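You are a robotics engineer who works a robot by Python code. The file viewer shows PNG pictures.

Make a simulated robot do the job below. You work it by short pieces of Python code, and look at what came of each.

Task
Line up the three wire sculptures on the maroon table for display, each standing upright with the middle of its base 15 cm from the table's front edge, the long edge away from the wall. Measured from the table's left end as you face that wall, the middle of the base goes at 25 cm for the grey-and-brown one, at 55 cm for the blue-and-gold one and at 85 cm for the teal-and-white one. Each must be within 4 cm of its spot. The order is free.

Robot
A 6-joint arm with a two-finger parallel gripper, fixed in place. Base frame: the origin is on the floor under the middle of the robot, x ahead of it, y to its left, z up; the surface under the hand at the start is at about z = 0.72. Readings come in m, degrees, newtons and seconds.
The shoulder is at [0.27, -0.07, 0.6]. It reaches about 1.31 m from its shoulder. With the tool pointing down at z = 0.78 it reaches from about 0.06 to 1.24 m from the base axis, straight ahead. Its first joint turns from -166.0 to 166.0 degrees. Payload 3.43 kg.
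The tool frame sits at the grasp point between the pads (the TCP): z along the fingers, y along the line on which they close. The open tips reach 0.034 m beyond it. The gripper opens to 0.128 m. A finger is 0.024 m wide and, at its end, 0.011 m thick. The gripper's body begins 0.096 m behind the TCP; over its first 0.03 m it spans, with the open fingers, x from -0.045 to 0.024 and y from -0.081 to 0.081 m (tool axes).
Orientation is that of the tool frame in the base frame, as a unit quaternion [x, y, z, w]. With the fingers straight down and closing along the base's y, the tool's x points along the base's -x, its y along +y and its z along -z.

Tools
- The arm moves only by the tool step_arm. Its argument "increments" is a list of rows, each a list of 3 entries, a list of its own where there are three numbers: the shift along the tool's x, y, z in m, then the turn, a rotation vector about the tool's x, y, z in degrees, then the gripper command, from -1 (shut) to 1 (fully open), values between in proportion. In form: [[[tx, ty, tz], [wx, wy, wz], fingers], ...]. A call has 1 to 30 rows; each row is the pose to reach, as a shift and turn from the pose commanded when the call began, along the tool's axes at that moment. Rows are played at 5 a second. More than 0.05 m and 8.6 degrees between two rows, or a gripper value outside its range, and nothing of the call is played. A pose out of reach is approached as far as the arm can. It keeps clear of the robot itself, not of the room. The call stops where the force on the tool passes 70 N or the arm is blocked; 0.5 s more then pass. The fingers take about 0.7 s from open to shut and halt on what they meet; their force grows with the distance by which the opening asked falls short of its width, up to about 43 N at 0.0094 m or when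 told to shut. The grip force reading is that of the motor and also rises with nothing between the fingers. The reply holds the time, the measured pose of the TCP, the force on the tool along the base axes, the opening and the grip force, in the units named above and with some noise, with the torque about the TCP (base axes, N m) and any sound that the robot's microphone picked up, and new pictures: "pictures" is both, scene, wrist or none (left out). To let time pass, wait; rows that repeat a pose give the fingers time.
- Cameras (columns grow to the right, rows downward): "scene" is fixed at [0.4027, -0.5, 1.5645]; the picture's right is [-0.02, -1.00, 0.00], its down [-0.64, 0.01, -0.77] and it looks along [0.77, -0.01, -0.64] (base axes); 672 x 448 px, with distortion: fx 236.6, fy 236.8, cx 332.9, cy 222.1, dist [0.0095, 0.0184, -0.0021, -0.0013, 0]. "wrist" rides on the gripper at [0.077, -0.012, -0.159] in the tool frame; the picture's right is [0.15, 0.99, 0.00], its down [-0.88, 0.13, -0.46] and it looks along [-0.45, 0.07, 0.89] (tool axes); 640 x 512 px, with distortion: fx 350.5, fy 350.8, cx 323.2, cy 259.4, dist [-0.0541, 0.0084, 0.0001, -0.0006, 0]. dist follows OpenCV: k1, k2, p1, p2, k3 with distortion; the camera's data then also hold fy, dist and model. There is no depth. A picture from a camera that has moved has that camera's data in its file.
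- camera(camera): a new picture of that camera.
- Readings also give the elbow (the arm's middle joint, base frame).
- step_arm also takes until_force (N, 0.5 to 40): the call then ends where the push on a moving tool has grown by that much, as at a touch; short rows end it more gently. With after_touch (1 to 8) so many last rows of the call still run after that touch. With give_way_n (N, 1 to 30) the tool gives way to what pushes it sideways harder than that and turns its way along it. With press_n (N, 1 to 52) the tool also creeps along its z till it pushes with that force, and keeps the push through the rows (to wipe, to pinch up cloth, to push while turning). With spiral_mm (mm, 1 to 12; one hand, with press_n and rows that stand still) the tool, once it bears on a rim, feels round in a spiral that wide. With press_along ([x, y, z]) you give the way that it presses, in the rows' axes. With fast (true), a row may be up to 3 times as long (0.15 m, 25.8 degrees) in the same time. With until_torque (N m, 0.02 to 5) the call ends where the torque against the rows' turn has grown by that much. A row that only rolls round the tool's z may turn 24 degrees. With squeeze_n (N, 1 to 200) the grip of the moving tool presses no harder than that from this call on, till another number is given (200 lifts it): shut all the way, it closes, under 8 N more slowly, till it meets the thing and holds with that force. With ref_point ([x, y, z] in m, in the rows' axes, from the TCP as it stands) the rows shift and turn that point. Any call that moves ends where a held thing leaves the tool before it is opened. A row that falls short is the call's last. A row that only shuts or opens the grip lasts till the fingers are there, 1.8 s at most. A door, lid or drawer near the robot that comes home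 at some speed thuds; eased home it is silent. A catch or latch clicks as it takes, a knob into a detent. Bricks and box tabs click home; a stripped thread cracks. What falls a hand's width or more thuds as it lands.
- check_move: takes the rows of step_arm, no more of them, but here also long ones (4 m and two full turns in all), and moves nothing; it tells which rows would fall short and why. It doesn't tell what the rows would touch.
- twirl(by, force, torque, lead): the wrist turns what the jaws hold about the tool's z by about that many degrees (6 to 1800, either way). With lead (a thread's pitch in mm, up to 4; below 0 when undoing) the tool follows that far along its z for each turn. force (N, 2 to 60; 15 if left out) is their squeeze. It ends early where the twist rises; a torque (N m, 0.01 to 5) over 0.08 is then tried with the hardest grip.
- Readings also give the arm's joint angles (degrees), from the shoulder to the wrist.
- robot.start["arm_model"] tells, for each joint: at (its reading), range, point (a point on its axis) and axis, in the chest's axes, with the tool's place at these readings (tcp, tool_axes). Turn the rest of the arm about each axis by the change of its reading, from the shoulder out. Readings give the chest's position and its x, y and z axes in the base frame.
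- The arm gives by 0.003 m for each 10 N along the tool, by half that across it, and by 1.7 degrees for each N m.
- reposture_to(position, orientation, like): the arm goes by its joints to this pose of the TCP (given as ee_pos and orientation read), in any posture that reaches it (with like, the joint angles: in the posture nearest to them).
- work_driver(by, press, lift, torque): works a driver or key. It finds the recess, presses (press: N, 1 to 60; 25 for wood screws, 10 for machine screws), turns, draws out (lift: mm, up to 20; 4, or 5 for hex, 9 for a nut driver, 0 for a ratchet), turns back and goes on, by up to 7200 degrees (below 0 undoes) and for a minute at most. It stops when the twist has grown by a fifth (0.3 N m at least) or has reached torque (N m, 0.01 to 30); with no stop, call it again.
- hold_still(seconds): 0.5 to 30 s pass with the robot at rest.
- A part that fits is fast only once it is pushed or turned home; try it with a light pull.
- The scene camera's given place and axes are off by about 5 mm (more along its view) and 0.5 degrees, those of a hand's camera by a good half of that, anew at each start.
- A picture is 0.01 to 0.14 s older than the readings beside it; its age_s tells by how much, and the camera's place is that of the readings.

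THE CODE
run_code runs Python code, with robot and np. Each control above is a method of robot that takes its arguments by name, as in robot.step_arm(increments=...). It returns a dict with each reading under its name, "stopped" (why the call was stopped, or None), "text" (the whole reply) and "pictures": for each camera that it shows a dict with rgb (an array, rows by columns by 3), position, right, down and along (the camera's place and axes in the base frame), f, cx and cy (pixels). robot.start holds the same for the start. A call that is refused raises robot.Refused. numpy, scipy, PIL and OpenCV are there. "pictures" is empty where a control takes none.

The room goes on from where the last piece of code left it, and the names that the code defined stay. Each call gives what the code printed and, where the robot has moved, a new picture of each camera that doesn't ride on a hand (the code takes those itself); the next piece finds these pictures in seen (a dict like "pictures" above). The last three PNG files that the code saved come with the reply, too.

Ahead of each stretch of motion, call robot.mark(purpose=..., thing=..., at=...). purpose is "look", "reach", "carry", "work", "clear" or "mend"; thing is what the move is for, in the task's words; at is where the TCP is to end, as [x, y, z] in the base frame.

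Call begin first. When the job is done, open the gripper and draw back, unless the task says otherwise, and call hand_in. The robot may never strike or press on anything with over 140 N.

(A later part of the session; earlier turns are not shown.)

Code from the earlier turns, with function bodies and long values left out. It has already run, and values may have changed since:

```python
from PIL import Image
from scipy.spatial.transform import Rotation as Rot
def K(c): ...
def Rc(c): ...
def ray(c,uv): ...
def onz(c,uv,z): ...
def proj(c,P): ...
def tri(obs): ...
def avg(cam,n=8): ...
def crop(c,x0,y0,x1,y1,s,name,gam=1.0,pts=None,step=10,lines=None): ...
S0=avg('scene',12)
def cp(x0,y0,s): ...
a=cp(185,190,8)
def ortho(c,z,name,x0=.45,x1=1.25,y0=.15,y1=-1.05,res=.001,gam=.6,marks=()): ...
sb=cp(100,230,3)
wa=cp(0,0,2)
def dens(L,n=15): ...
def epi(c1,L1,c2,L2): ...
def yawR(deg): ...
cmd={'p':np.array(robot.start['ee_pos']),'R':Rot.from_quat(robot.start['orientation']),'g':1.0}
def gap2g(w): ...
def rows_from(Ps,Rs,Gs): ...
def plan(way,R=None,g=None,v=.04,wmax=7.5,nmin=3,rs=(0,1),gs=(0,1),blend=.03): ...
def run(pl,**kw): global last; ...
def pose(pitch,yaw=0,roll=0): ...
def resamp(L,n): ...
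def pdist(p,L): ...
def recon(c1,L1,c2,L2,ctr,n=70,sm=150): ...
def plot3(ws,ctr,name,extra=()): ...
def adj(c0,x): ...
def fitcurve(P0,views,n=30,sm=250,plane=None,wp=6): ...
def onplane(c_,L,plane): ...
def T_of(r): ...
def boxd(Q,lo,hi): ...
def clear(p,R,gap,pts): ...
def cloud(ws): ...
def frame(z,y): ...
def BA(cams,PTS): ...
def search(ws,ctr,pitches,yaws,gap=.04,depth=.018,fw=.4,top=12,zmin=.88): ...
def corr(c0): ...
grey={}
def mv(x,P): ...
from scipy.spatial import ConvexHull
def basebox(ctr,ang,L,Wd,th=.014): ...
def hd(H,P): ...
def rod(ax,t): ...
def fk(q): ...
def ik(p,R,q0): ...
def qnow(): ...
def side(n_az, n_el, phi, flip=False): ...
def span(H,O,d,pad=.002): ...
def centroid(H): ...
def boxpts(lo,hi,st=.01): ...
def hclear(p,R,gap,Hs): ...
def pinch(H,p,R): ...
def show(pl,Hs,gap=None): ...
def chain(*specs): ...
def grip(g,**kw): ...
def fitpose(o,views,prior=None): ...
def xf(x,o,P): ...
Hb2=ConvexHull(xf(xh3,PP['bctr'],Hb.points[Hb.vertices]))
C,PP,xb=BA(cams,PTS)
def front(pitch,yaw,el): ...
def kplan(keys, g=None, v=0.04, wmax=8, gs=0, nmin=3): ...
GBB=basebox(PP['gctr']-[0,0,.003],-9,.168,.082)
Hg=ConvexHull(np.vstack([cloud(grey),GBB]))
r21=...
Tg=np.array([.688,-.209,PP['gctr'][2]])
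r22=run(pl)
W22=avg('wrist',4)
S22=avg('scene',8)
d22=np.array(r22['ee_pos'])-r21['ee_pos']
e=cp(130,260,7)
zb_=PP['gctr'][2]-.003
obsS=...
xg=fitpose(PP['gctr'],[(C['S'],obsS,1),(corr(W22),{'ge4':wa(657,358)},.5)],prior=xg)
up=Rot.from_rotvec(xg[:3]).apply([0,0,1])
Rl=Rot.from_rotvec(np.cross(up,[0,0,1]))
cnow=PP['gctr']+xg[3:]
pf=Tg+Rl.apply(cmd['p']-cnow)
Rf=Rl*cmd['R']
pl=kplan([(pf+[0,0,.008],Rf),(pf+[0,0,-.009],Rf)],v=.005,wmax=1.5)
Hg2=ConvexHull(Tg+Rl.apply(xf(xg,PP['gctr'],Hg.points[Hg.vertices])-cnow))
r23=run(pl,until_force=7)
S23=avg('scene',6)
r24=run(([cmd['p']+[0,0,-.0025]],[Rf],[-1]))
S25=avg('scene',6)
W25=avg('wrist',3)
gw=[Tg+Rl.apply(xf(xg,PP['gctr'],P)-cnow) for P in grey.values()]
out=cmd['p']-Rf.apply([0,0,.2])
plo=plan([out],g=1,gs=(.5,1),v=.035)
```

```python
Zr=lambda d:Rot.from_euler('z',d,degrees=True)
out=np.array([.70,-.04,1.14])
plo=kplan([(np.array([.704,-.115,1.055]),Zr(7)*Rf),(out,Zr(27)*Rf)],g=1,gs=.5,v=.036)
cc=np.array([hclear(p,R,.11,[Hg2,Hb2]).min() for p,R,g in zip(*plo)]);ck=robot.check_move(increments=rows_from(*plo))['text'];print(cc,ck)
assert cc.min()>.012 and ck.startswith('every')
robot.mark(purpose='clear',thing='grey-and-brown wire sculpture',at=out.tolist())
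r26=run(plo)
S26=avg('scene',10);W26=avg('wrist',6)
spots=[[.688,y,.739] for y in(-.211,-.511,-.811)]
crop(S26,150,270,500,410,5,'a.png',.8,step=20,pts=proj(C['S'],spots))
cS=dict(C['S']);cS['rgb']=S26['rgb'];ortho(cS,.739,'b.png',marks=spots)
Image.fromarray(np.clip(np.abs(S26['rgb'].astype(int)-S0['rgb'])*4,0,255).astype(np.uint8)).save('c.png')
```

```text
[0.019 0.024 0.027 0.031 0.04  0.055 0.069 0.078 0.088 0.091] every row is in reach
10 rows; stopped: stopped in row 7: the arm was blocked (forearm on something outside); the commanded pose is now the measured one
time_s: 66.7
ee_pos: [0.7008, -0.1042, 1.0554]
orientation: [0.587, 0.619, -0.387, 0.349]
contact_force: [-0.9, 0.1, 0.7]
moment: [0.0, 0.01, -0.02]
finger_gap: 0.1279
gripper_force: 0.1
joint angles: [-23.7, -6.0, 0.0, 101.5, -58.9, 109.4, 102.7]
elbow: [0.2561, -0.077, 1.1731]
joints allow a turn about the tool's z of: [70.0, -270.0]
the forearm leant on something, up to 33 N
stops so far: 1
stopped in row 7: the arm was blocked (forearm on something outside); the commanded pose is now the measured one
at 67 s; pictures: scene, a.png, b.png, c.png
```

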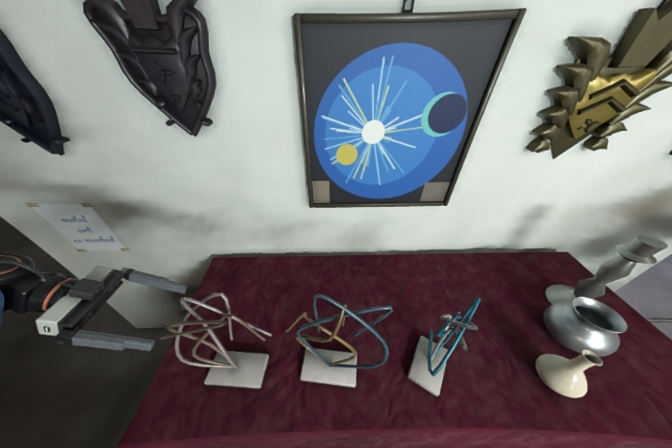

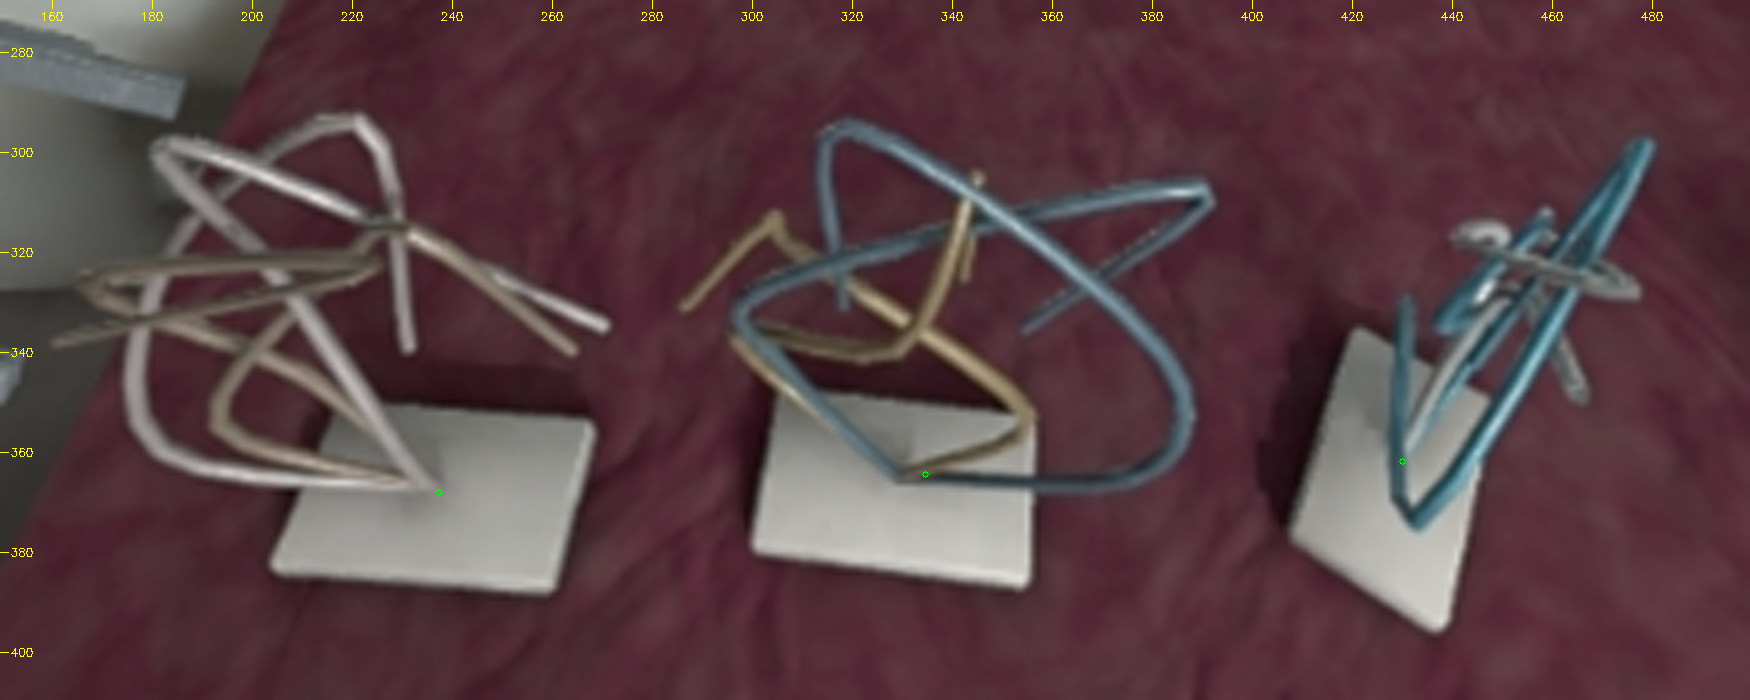

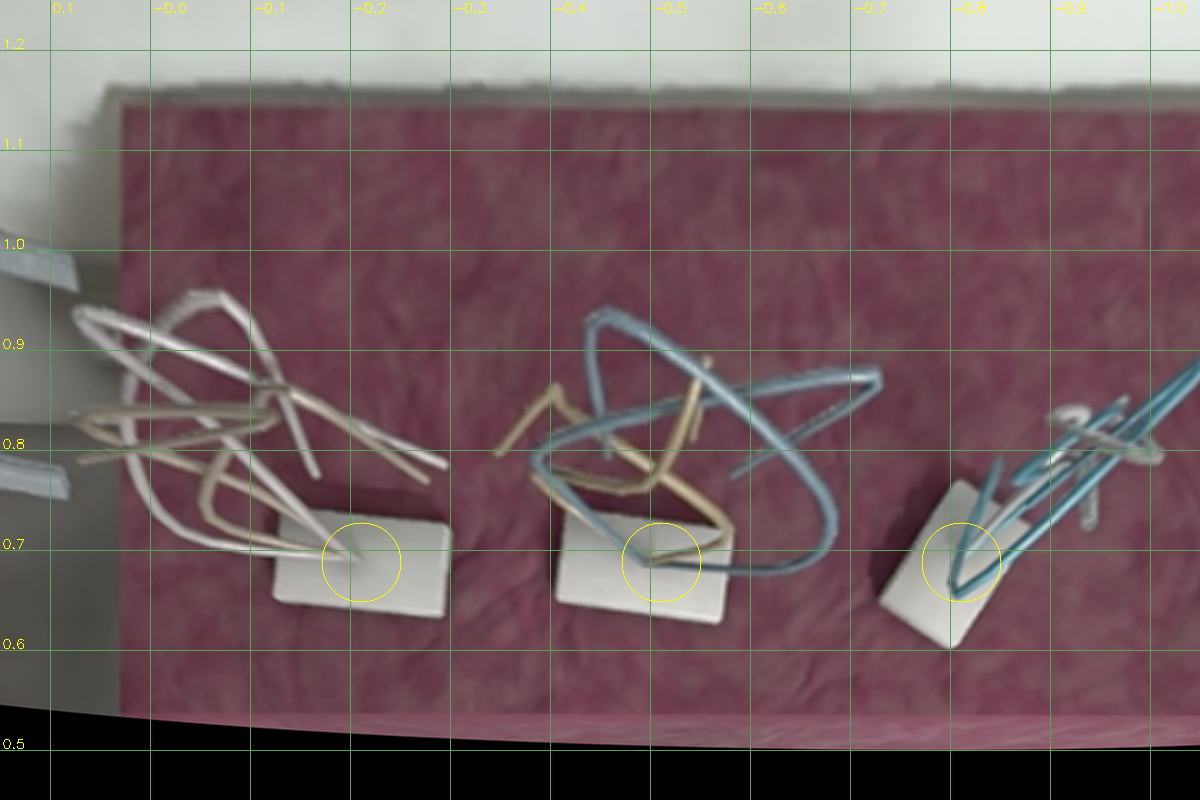

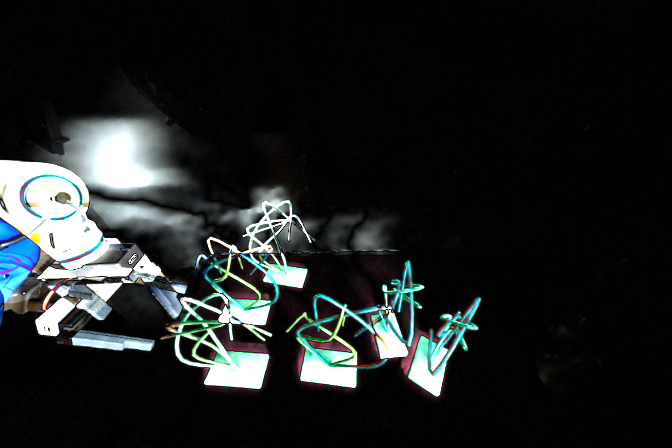

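```python
cmd.update(p=np.array(r26['ee_pos']),R=Rot.from_quat(r26['orientation']),g=1.0)
out=np.array([.80,-.115,1.19])
plo=kplan([(np.array([.712,-.116,1.095]),pose(54,-92)),(np.array([.735,-.116,1.155]),pose(49,-90)),(out,pose(48,-88))],v=.025,wmax=4)
show(plo,[Hg2,Hb2])
crop(W26,0,0,640,512,2,'a.png',.6,step=20)
```

```text
[ 0.701 -0.105  1.057] [-23.  -6. 101. -58. 109. 103.] [0.048 0.125 0.152 0.201] fore 0.25 wr [0.707 0.117 1.174]
[ 0.702 -0.108  1.062] [-22.  -6. 100. -57. 109. 103.] [0.049 0.126 0.155 0.205] fore 0.26 wr [0.708 0.112 1.184]
[ 0.704 -0.111  1.07 ] [-21.  -6.  98. -56. 108. 103.] [0.053 0.13  0.162 0.211] fore 0.26 wr [0.711 0.103 1.202]
[ 0.709 -0.115  1.084] [-20.  -6.  95. -54. 108. 102.] [0.052 0.136 0.173 0.219] fore 0.26 wr [0.716 0.092 1.226]
[ 0.714 -0.116  1.1  ] [-19.  -5.  92. -52. 109. 100.] [0.052 0.144 0.184 0.226] fore 0.26 wr [0.72  0.085 1.25 ]
[ 0.72  -0.116  1.121] [-18.  -4.  88. -51. 110.  97.] [0.054 0.154 0.197 0.236] fore 0.27 wr [0.725 0.08  1.278]
[ 0.728 -0.116  1.142] [-18.  -4.  83. -51. 110.  94.] [0.054 0.165 0.21  0.246] fore 0.27 wr [0.73  0.075 1.305]
[ 0.738 -0.116  1.158] [-17.  -2.  80. -50. 111.  91.] [0.051 0.173 0.219 0.255] fore 0.28 wr [0.737 0.073 1.323]
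[ 0.752 -0.116  1.17 ] [-16.  -1.  76. -51. 111.  89.] [0.056 0.18  0.227 0.261] fore 0.28 wr [0.749 0.072 1.337]
[ 0.771 -0.116  1.181] [-16.   1.  73. -51. 111.  87.] [0.062 0.185 0.232 0.267] fore 0.28 wr [0.766 0.071 1.348]
[ 0.786 -0.115  1.187] [-15.   3.  70. -51. 111.  86.] [0.065 0.188 0.235 0.269] fore 0.27 wr [0.781 0.071 1.355]
[ 0.797 -0.115  1.189] [-15.   4.  68. -51. 111.  85.] [0.069 0.189 0.236 0.271] fore 0.27 wr [0.79  0.071 1.357]
[ 0.8   -0.115  1.19 ] [-15.   5.  68. -51. 111.  85.] [0.071 0.19  0.238 0.271] fore 0.27 wr [0.793 0.071 1.358]
every row is in reach
at 67 s; pictures: scene, a.png
```

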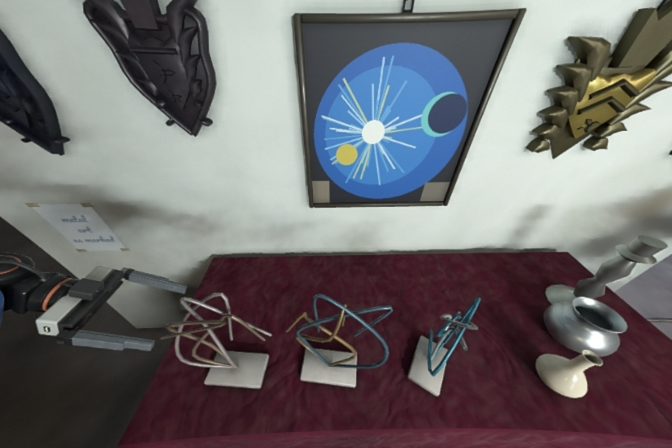

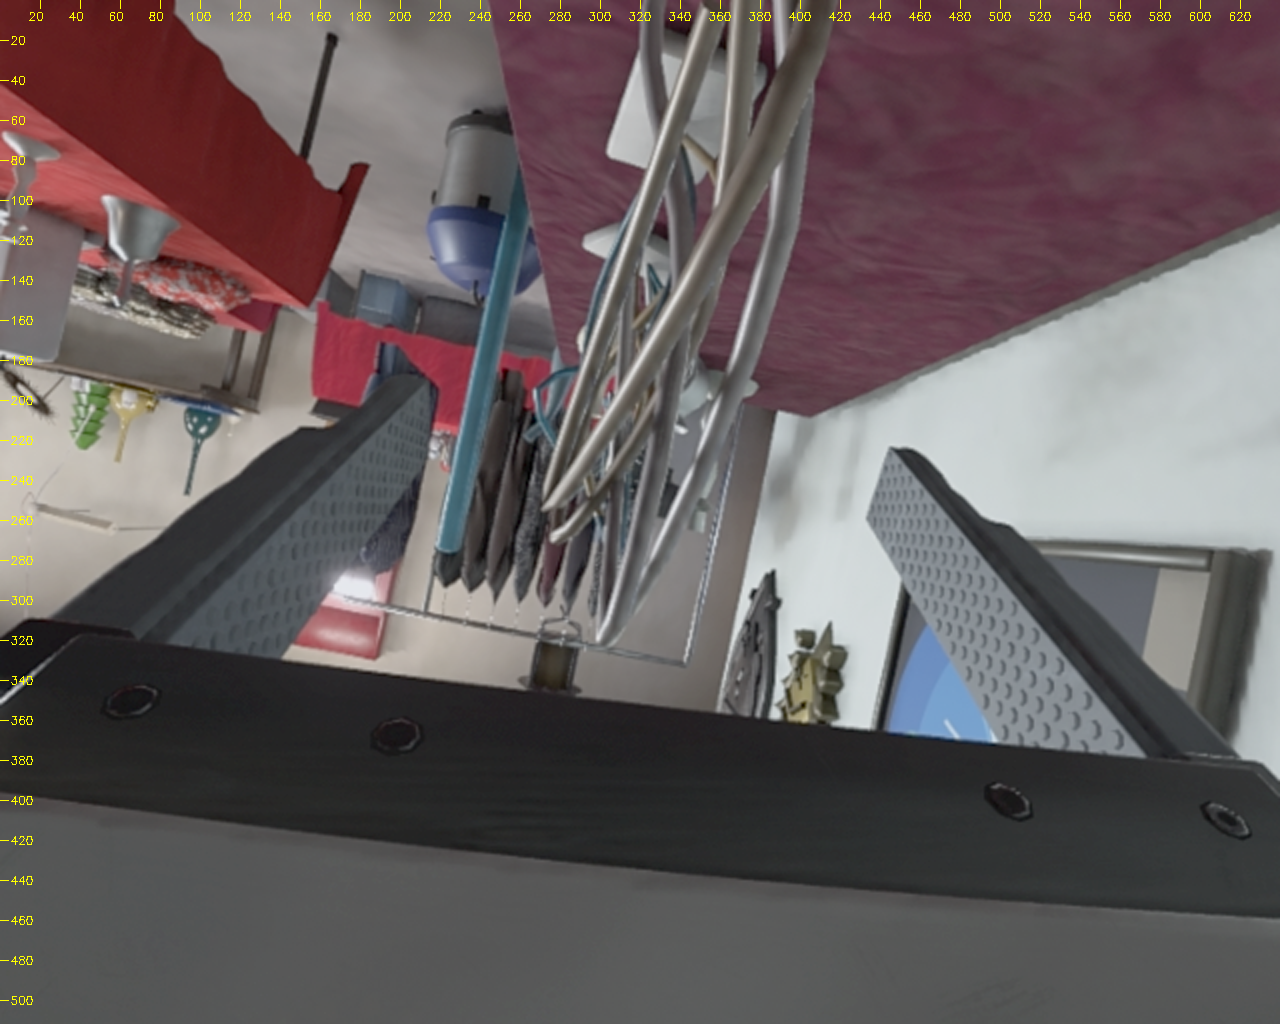

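```python
robot.mark(purpose='mend',thing='grey-and-brown wire sculpture',at=out.tolist())
r27=run(plo)
S27=avg('scene',10);W27=avg('wrist',6)
crop(S27,150,270,500,410,5,'a.png',.8,step=20,pts=proj(C['S'],spots))
crop(W27,0,0,640,400,2,'b.png',.6,step=20)
f=cp(150,270,5)
le=onz(C['S'],[sb(52,645),sb(150,470),sb(240,290)],.728)[:,1].mean();fe=onz(C['S'],[sb(400,612),sb(700,599),sb(1000,595)],.728)[:,0]
for i,(n,uv) in enumerate({'grey':[(270,562),(594,422)],'blue':[(751,543),(1036,412)],'teal':[(1355,325),(1447,626)]}.items()):
    m=onz(C['S'],[f(*p) for p in uv],.741).mean(0);print(n,'from front %.1f cm, from left %.1f cm'%((m[0]-fe[i])*100,(le-m[1])*100))
print('change since last picture on the table',np.abs(S27['rgb'][290:410,200:660].astype(int)-S26['rgb'][290:410,200:660]).max())
```

```text
13 rows; stopped: stopped in row 4: the arm was blocked; the commanded pose is now the measured one
time_s: 67.8
ee_pos: [0.7038, -0.1084, 1.0638]
orientation: [0.606, 0.617, -0.37, 0.338]
contact_force: [-0.2, 0.7, -0.2]
moment: [0.01, 0.0, 0.04]
finger_gap: 0.1279
gripper_force: 0.0
joint angles: [-22.3, -5.9, 0.0, 99.2, -56.9, 109.1, 102.5]
elbow: [0.2564, -0.0772, 1.1732]
joints allow a turn about the tool's z of: [70.0, -270.0]
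the forearm leant on something, up to 20 N
stops so far: 2
stopped in row 4: the arm was blocked; the commanded pose is now the measured one
grey from front 14.8 cm, from left 24.7 cm
blue from front 14.8 cm, from left 53.0 cm
teal from front 15.0 cm, from left 84.2 cm
change since last picture on the table 7
at 68 s; pictures: scene, a.png, b.png
```

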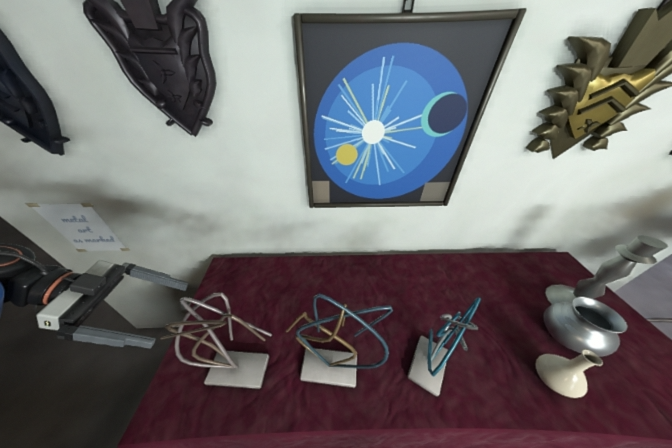

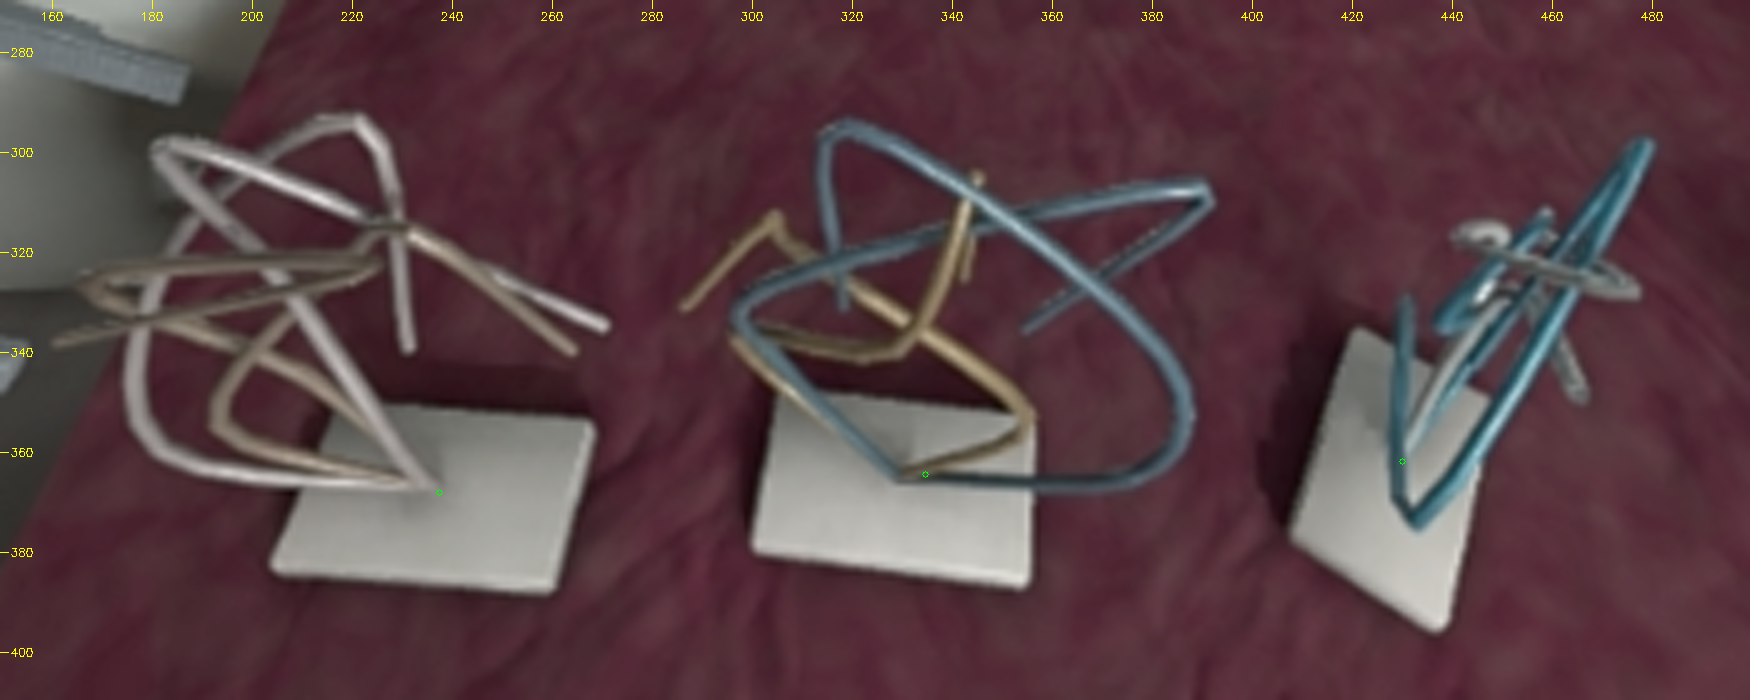

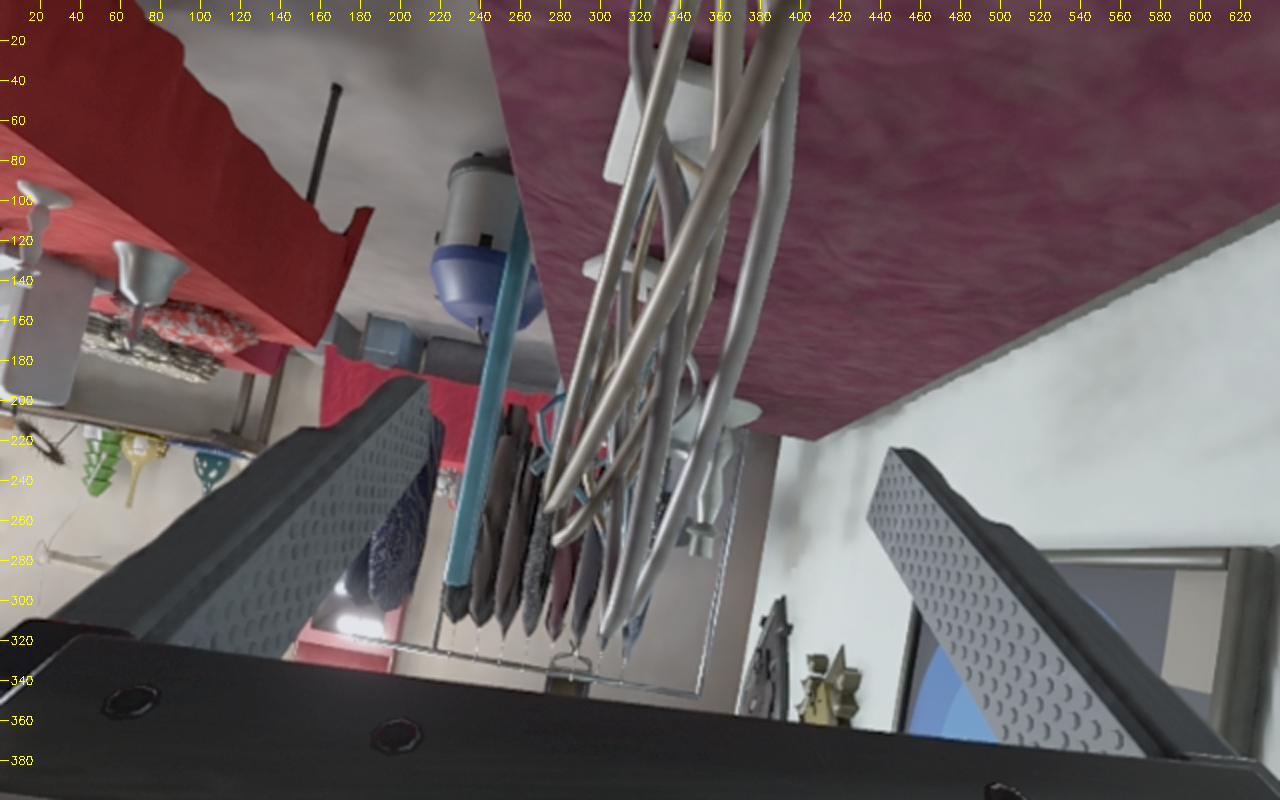

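```python
cmd.update(p=np.array(r27['ee_pos']),R=Rot.from_quat(r27['orientation']),g=1.0)
w0=cmd['p']-cmd['R'].apply([0,0,.251]);print(w0)
def fromwrist(w,R): return (np.array(w)+R.apply([0,0,.251]),R)
keys=[fromwrist(w0+[.006,-.018,-.001],pose(63,-89)),fromwrist(w0+[.014,-.04,-.002],pose(80,-79)),fromwrist(w0+[.022,-.07,-.004],pose(84,-55))]
plo=kplan(keys,v=.03,wmax=6)
show(plo,[Hg2,Hb2])
```

```text
[0.712 0.109 1.189]
[ 0.706 -0.111  1.065] [-22.  -6.  99. -57. 108. 103.] [0.051 0.126 0.155 0.205] fore 0.25 wr [0.712 0.107 1.189]
[ 0.712 -0.12   1.067] [-21.  -6. 100. -58. 107. 103.] [0.043 0.12  0.148 0.199] fore 0.25 wr [0.714 0.1   1.188]
[ 0.721 -0.132  1.073] [-20.  -6. 100. -61. 105. 102.] [0.031 0.113 0.138 0.19 ] fore 0.25 wr [0.718 0.091 1.188]
[ 0.733 -0.146  1.088] [-19.  -6. 100. -65. 103. 101.] [0.018 0.107 0.126 0.181] fore 0.24 wr [0.721 0.084 1.187]
[ 0.745 -0.159  1.108] [-18.  -6. 100. -71. 101.  98.] [0.008 0.101 0.113 0.172] fore 0.24 wr [0.723 0.079 1.187]
[ 0.757 -0.169  1.129] [-17.  -6. 100. -76.  99.  96.] [0.004 0.097 0.101 0.162] fore 0.23 wr [0.724 0.073 1.187]
[ 0.77  -0.173  1.142] [-17.  -6. 100. -79.  96.  95.] [0.016 0.093 0.093 0.155] fore 0.23 wr [0.725 0.07  1.187]
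[ 0.786 -0.173  1.147] [-17.  -6. 100. -81.  92.  94.] [0.026 0.089 0.088 0.149] fore 0.23 wr [0.727 0.067 1.186]
[ 0.804 -0.173  1.151] [-16.  -6. 100. -82.  88.  94.] [0.038 0.084 0.082 0.142] fore 0.23 wr [0.728 0.064 1.186]
[ 0.824 -0.172  1.155] [-16.  -6. 100. -83.  83.  93.] [0.051 0.078 0.076 0.134] fore 0.23 wr [0.729 0.058 1.186]
[ 0.846 -0.17   1.157] [-15.  -6. 100. -84.  77.  93.] [0.063 0.076 0.074 0.125] fore 0.22 wr [0.731 0.051 1.185]
[ 0.863 -0.168  1.158] [-14.  -6. 100. -85.  72.  92.] [0.071 0.077 0.073 0.117] fore 0.22 wr [0.732 0.045 1.185]
[ 0.873 -0.166  1.158] [-13.  -6. 100. -85.  69.  92.] [0.076 0.078 0.073 0.112] fore 0.21 wr [0.733 0.041 1.185]
[ 0.877 -0.165  1.158] [-13.  -6. 100. -85.  68.  92.] [0.078 0.078 0.073 0.111] fore 0.21 wr [0.734 0.039 1.185]
every row is in reach
at 68 s; pictures: scene
```

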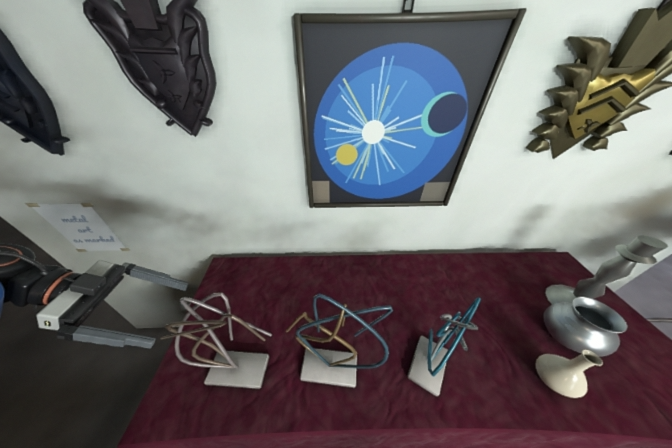

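```python
keys=[fromwrist(w0+[.006,-.017,-.003],pose(63,-93)),fromwrist(w0+[.015,-.03,-.006],pose(87,-93)),fromwrist(w0+[.075,-.035,-.012],pose(88,-65))]
plo=kplan(keys,v=.03,wmax=6)
show(plo,[Hg2,Hb2])
cc=np.array([hclear(p,R,.128,[Hg2,Hb2]).min() for p,R,g in zip(*plo)]);ck=robot.check_move(increments=rows_from(*plo))['text']
if cc.min()>.025 and ck.startswith('every'):
    robot.mark(purpose='mend',thing='grey-and-brown wire sculpture',at=keys[-1][0].tolist())
    r28=run(plo)
    S28=avg('scene',10)
    crop(S28,150,270,500,410,5,'a.png',.8,step=20,pts=proj(C['S'],spots))
    Image.fromarray(np.clip(np.abs(S28['rgb'].astype(int)-S0['rgb'])*4,0,255).astype(np.uint8)).save('c.png')
```

```text
[ 0.704 -0.112  1.065] [-22.  -6.  99. -57. 109. 103.] [0.05  0.125 0.155 0.205] fore 0.25 wr [0.712 0.107 1.188]
[ 0.705 -0.121  1.067] [-21.  -6. 100. -58. 108. 104.] [0.05  0.118 0.146 0.197] fore 0.25 wr [0.715 0.099 1.187]
[ 0.706 -0.133  1.073] [-20.  -6. 100. -60. 108. 104.] [0.047 0.111 0.136 0.188] fore 0.24 wr [0.718 0.091 1.185]
[ 0.707 -0.143  1.088] [-19.  -6. 100. -64. 109. 103.] [0.047 0.108 0.126 0.181] fore 0.24 wr [0.72  0.088 1.184]
[ 0.709 -0.153  1.109] [-19.  -6. 100. -70. 110. 101.] [0.05  0.108 0.117 0.176] fore 0.24 wr [0.722 0.086 1.184]
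[ 0.709 -0.161  1.133] [-19.  -6. 100. -76. 110.  99.] [0.054 0.11  0.109 0.171] fore 0.24 wr [0.723 0.084 1.184]
[ 0.711 -0.167  1.153] [-18.  -6. 100. -81. 111.  97.] [0.061 0.111 0.102 0.167] fore 0.24 wr [0.724 0.082 1.184]
[ 0.712 -0.17   1.167] [-18.  -6. 100. -84. 111.  96.] [0.071 0.112 0.099 0.164] fore 0.24 wr [0.725 0.08  1.183]
[ 0.715 -0.171  1.169] [-18.  -5. 100. -85. 111.  96.] [0.071 0.113 0.098 0.164] fore 0.24 wr [0.728 0.079 1.182]
[ 0.722 -0.171  1.169] [-18.  -5. 100. -86. 110.  96.] [0.066 0.112 0.097 0.165] fore 0.24 wr [0.731 0.08  1.181]
[ 0.734 -0.171  1.169] [-18.  -5.  99. -86. 108.  96.] [0.058 0.113 0.097 0.164] fore 0.24 wr [0.735 0.08  1.18 ]
[ 0.751 -0.17   1.169] [-18.  -4.  99. -86. 105.  95.] [0.048 0.112 0.095 0.163] fore 0.23 wr [0.741 0.081 1.18 ]
[ 0.772 -0.169  1.169] [-17.  -3.  98. -87. 102.  95.] [0.048 0.109 0.093 0.161] fore 0.23 wr [0.747 0.081 1.179]
[ 0.796 -0.167  1.169] [-17.  -3.  97. -87.  98.  95.] [0.052 0.105 0.09  0.156] fore 0.23 wr [0.755 0.081 1.179]
[ 0.823 -0.164  1.169] [-17.  -2.  97. -88.  93.  95.] [0.062 0.1   0.094 0.151] fore 0.23 wr [0.763 0.08  1.178]
[ 0.852 -0.16   1.168] [-16.  -1.  96. -88.  88.  95.] [0.079 0.105 0.099 0.145] fore 0.23 wr [0.773 0.078 1.178]
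[ 0.874 -0.156  1.168] [-16.  -0.  95. -88.  84.  95.] [0.094 0.109 0.102 0.145] fore 0.23 wr [0.78  0.076 1.177]
[ 0.888 -0.154  1.168] [-16.   0.  95. -89.  81.  95.] [0.105 0.111 0.105 0.145] fore 0.22 wr [0.785 0.075 1.177]
[ 0.893 -0.153  1.168] [-16.   0.  95. -89.  80.  95.] [0.108 0.112 0.107 0.146] fore 0.22 wr [0.787 0.074 1.177]
every row is in reach
19 rows; stopped: None
time_s: 72.1
ee_pos: [0.8921, -0.1513, 1.1682]
orientation: [0.388, 0.606, -0.374, 0.585]
contact_force: [0.3, -0.1, -0.2]
moment: [0.02, -0.03, 0.01]
finger_gap: 0.1279
gripper_force: 0.1
joint angles: [-15.8, 0.0, 0.0, 94.3, -88.7, 80.7, 94.2]
elbow: [0.3103, -0.0577, 1.1718]
joints allow a turn about the tool's z of: [70.0, -260.0]
the forearm leant on something, up to 13 N
stops so far: 2
at 72 s; pictures: scene, a.png, c.png
```

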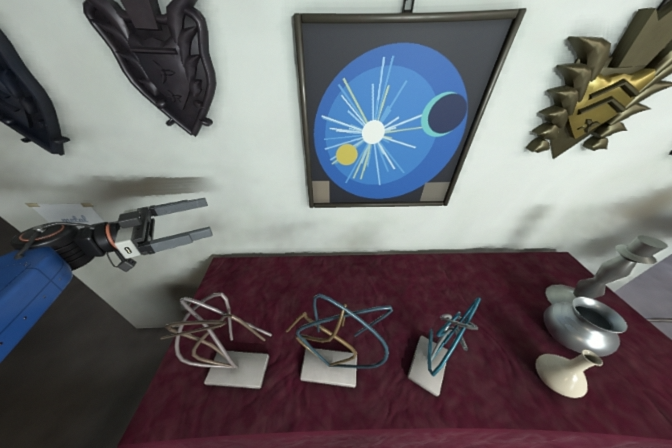

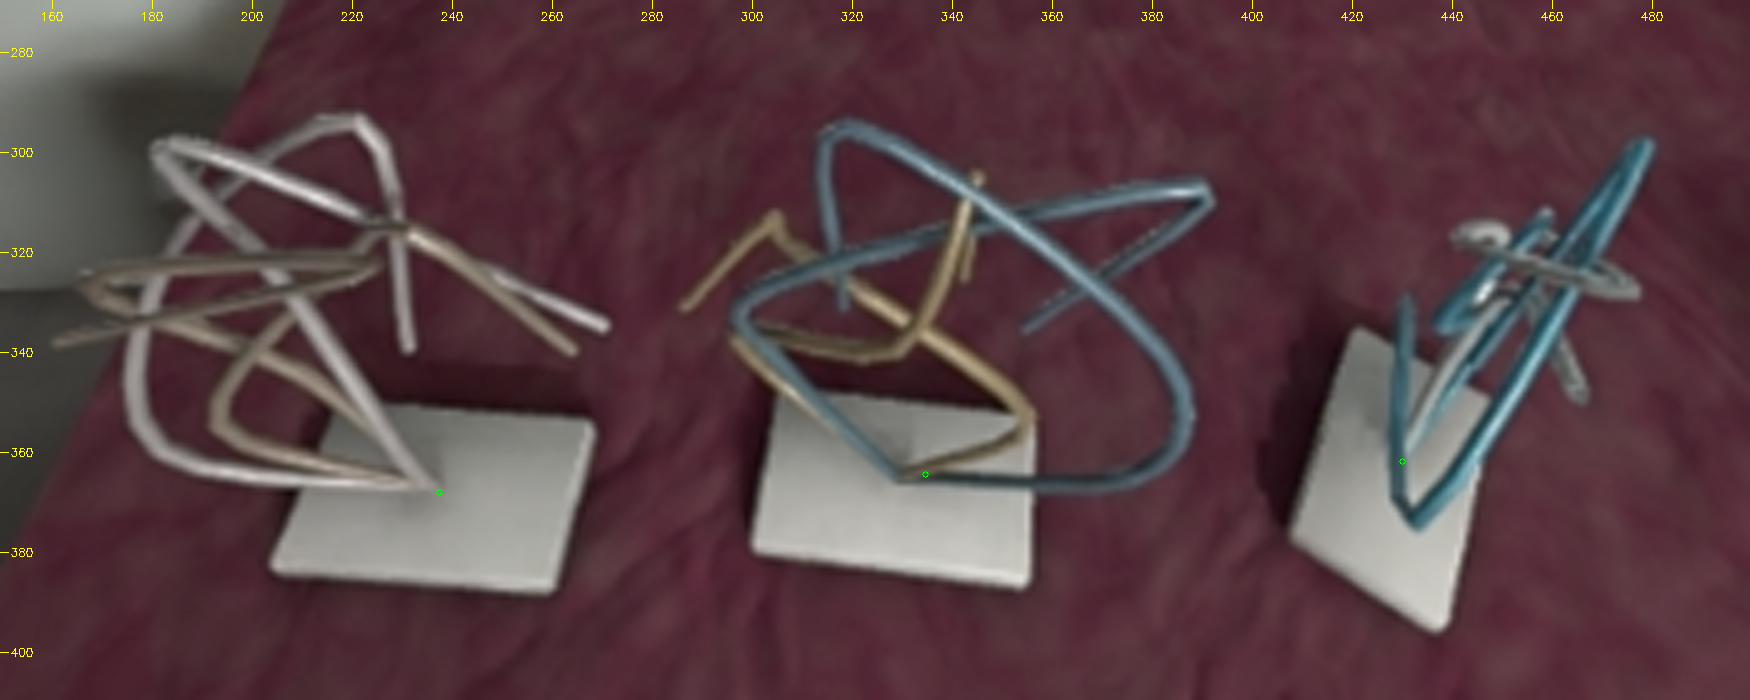

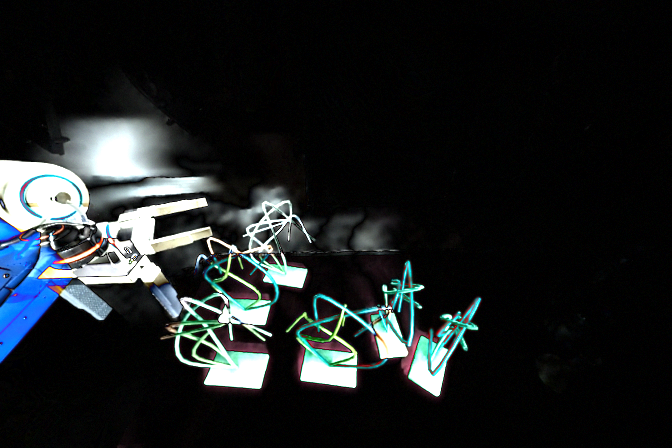

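```python
print(robot.hold_still(seconds=0.5)['text'])
```

```text
time_s: 72.6
ee_pos: [0.8919, -0.1514, 1.1682]
orientation: [0.387, 0.606, -0.374, 0.586]
contact_force: [0.1, -0.3, 0.5]
mean force: [-0.28, -0.06, 0.03]
moment: [0.03, 0.01, 0.0]
finger_gap: 0.1279
gripper_force: 0.1
joint angles: [-15.8, 0.0, 0.0, 94.4, -88.7, 80.7, 94.2]
elbow: [0.3103, -0.0577, 1.1718]
chest position: [0.2716, -0.0011, 0.5978]
chest axes: [[1.0, 0.0, -0.0015], [0.0, 1.0, 0.0005], [0.0015, -0.0005, 1.0]]
stops so far: 2
at 73 s; pictures: scene
```

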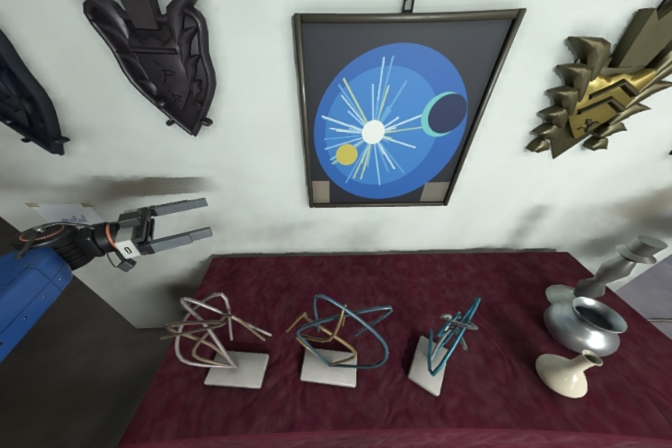

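Request:
hand_in()

```text
Handed in.
```

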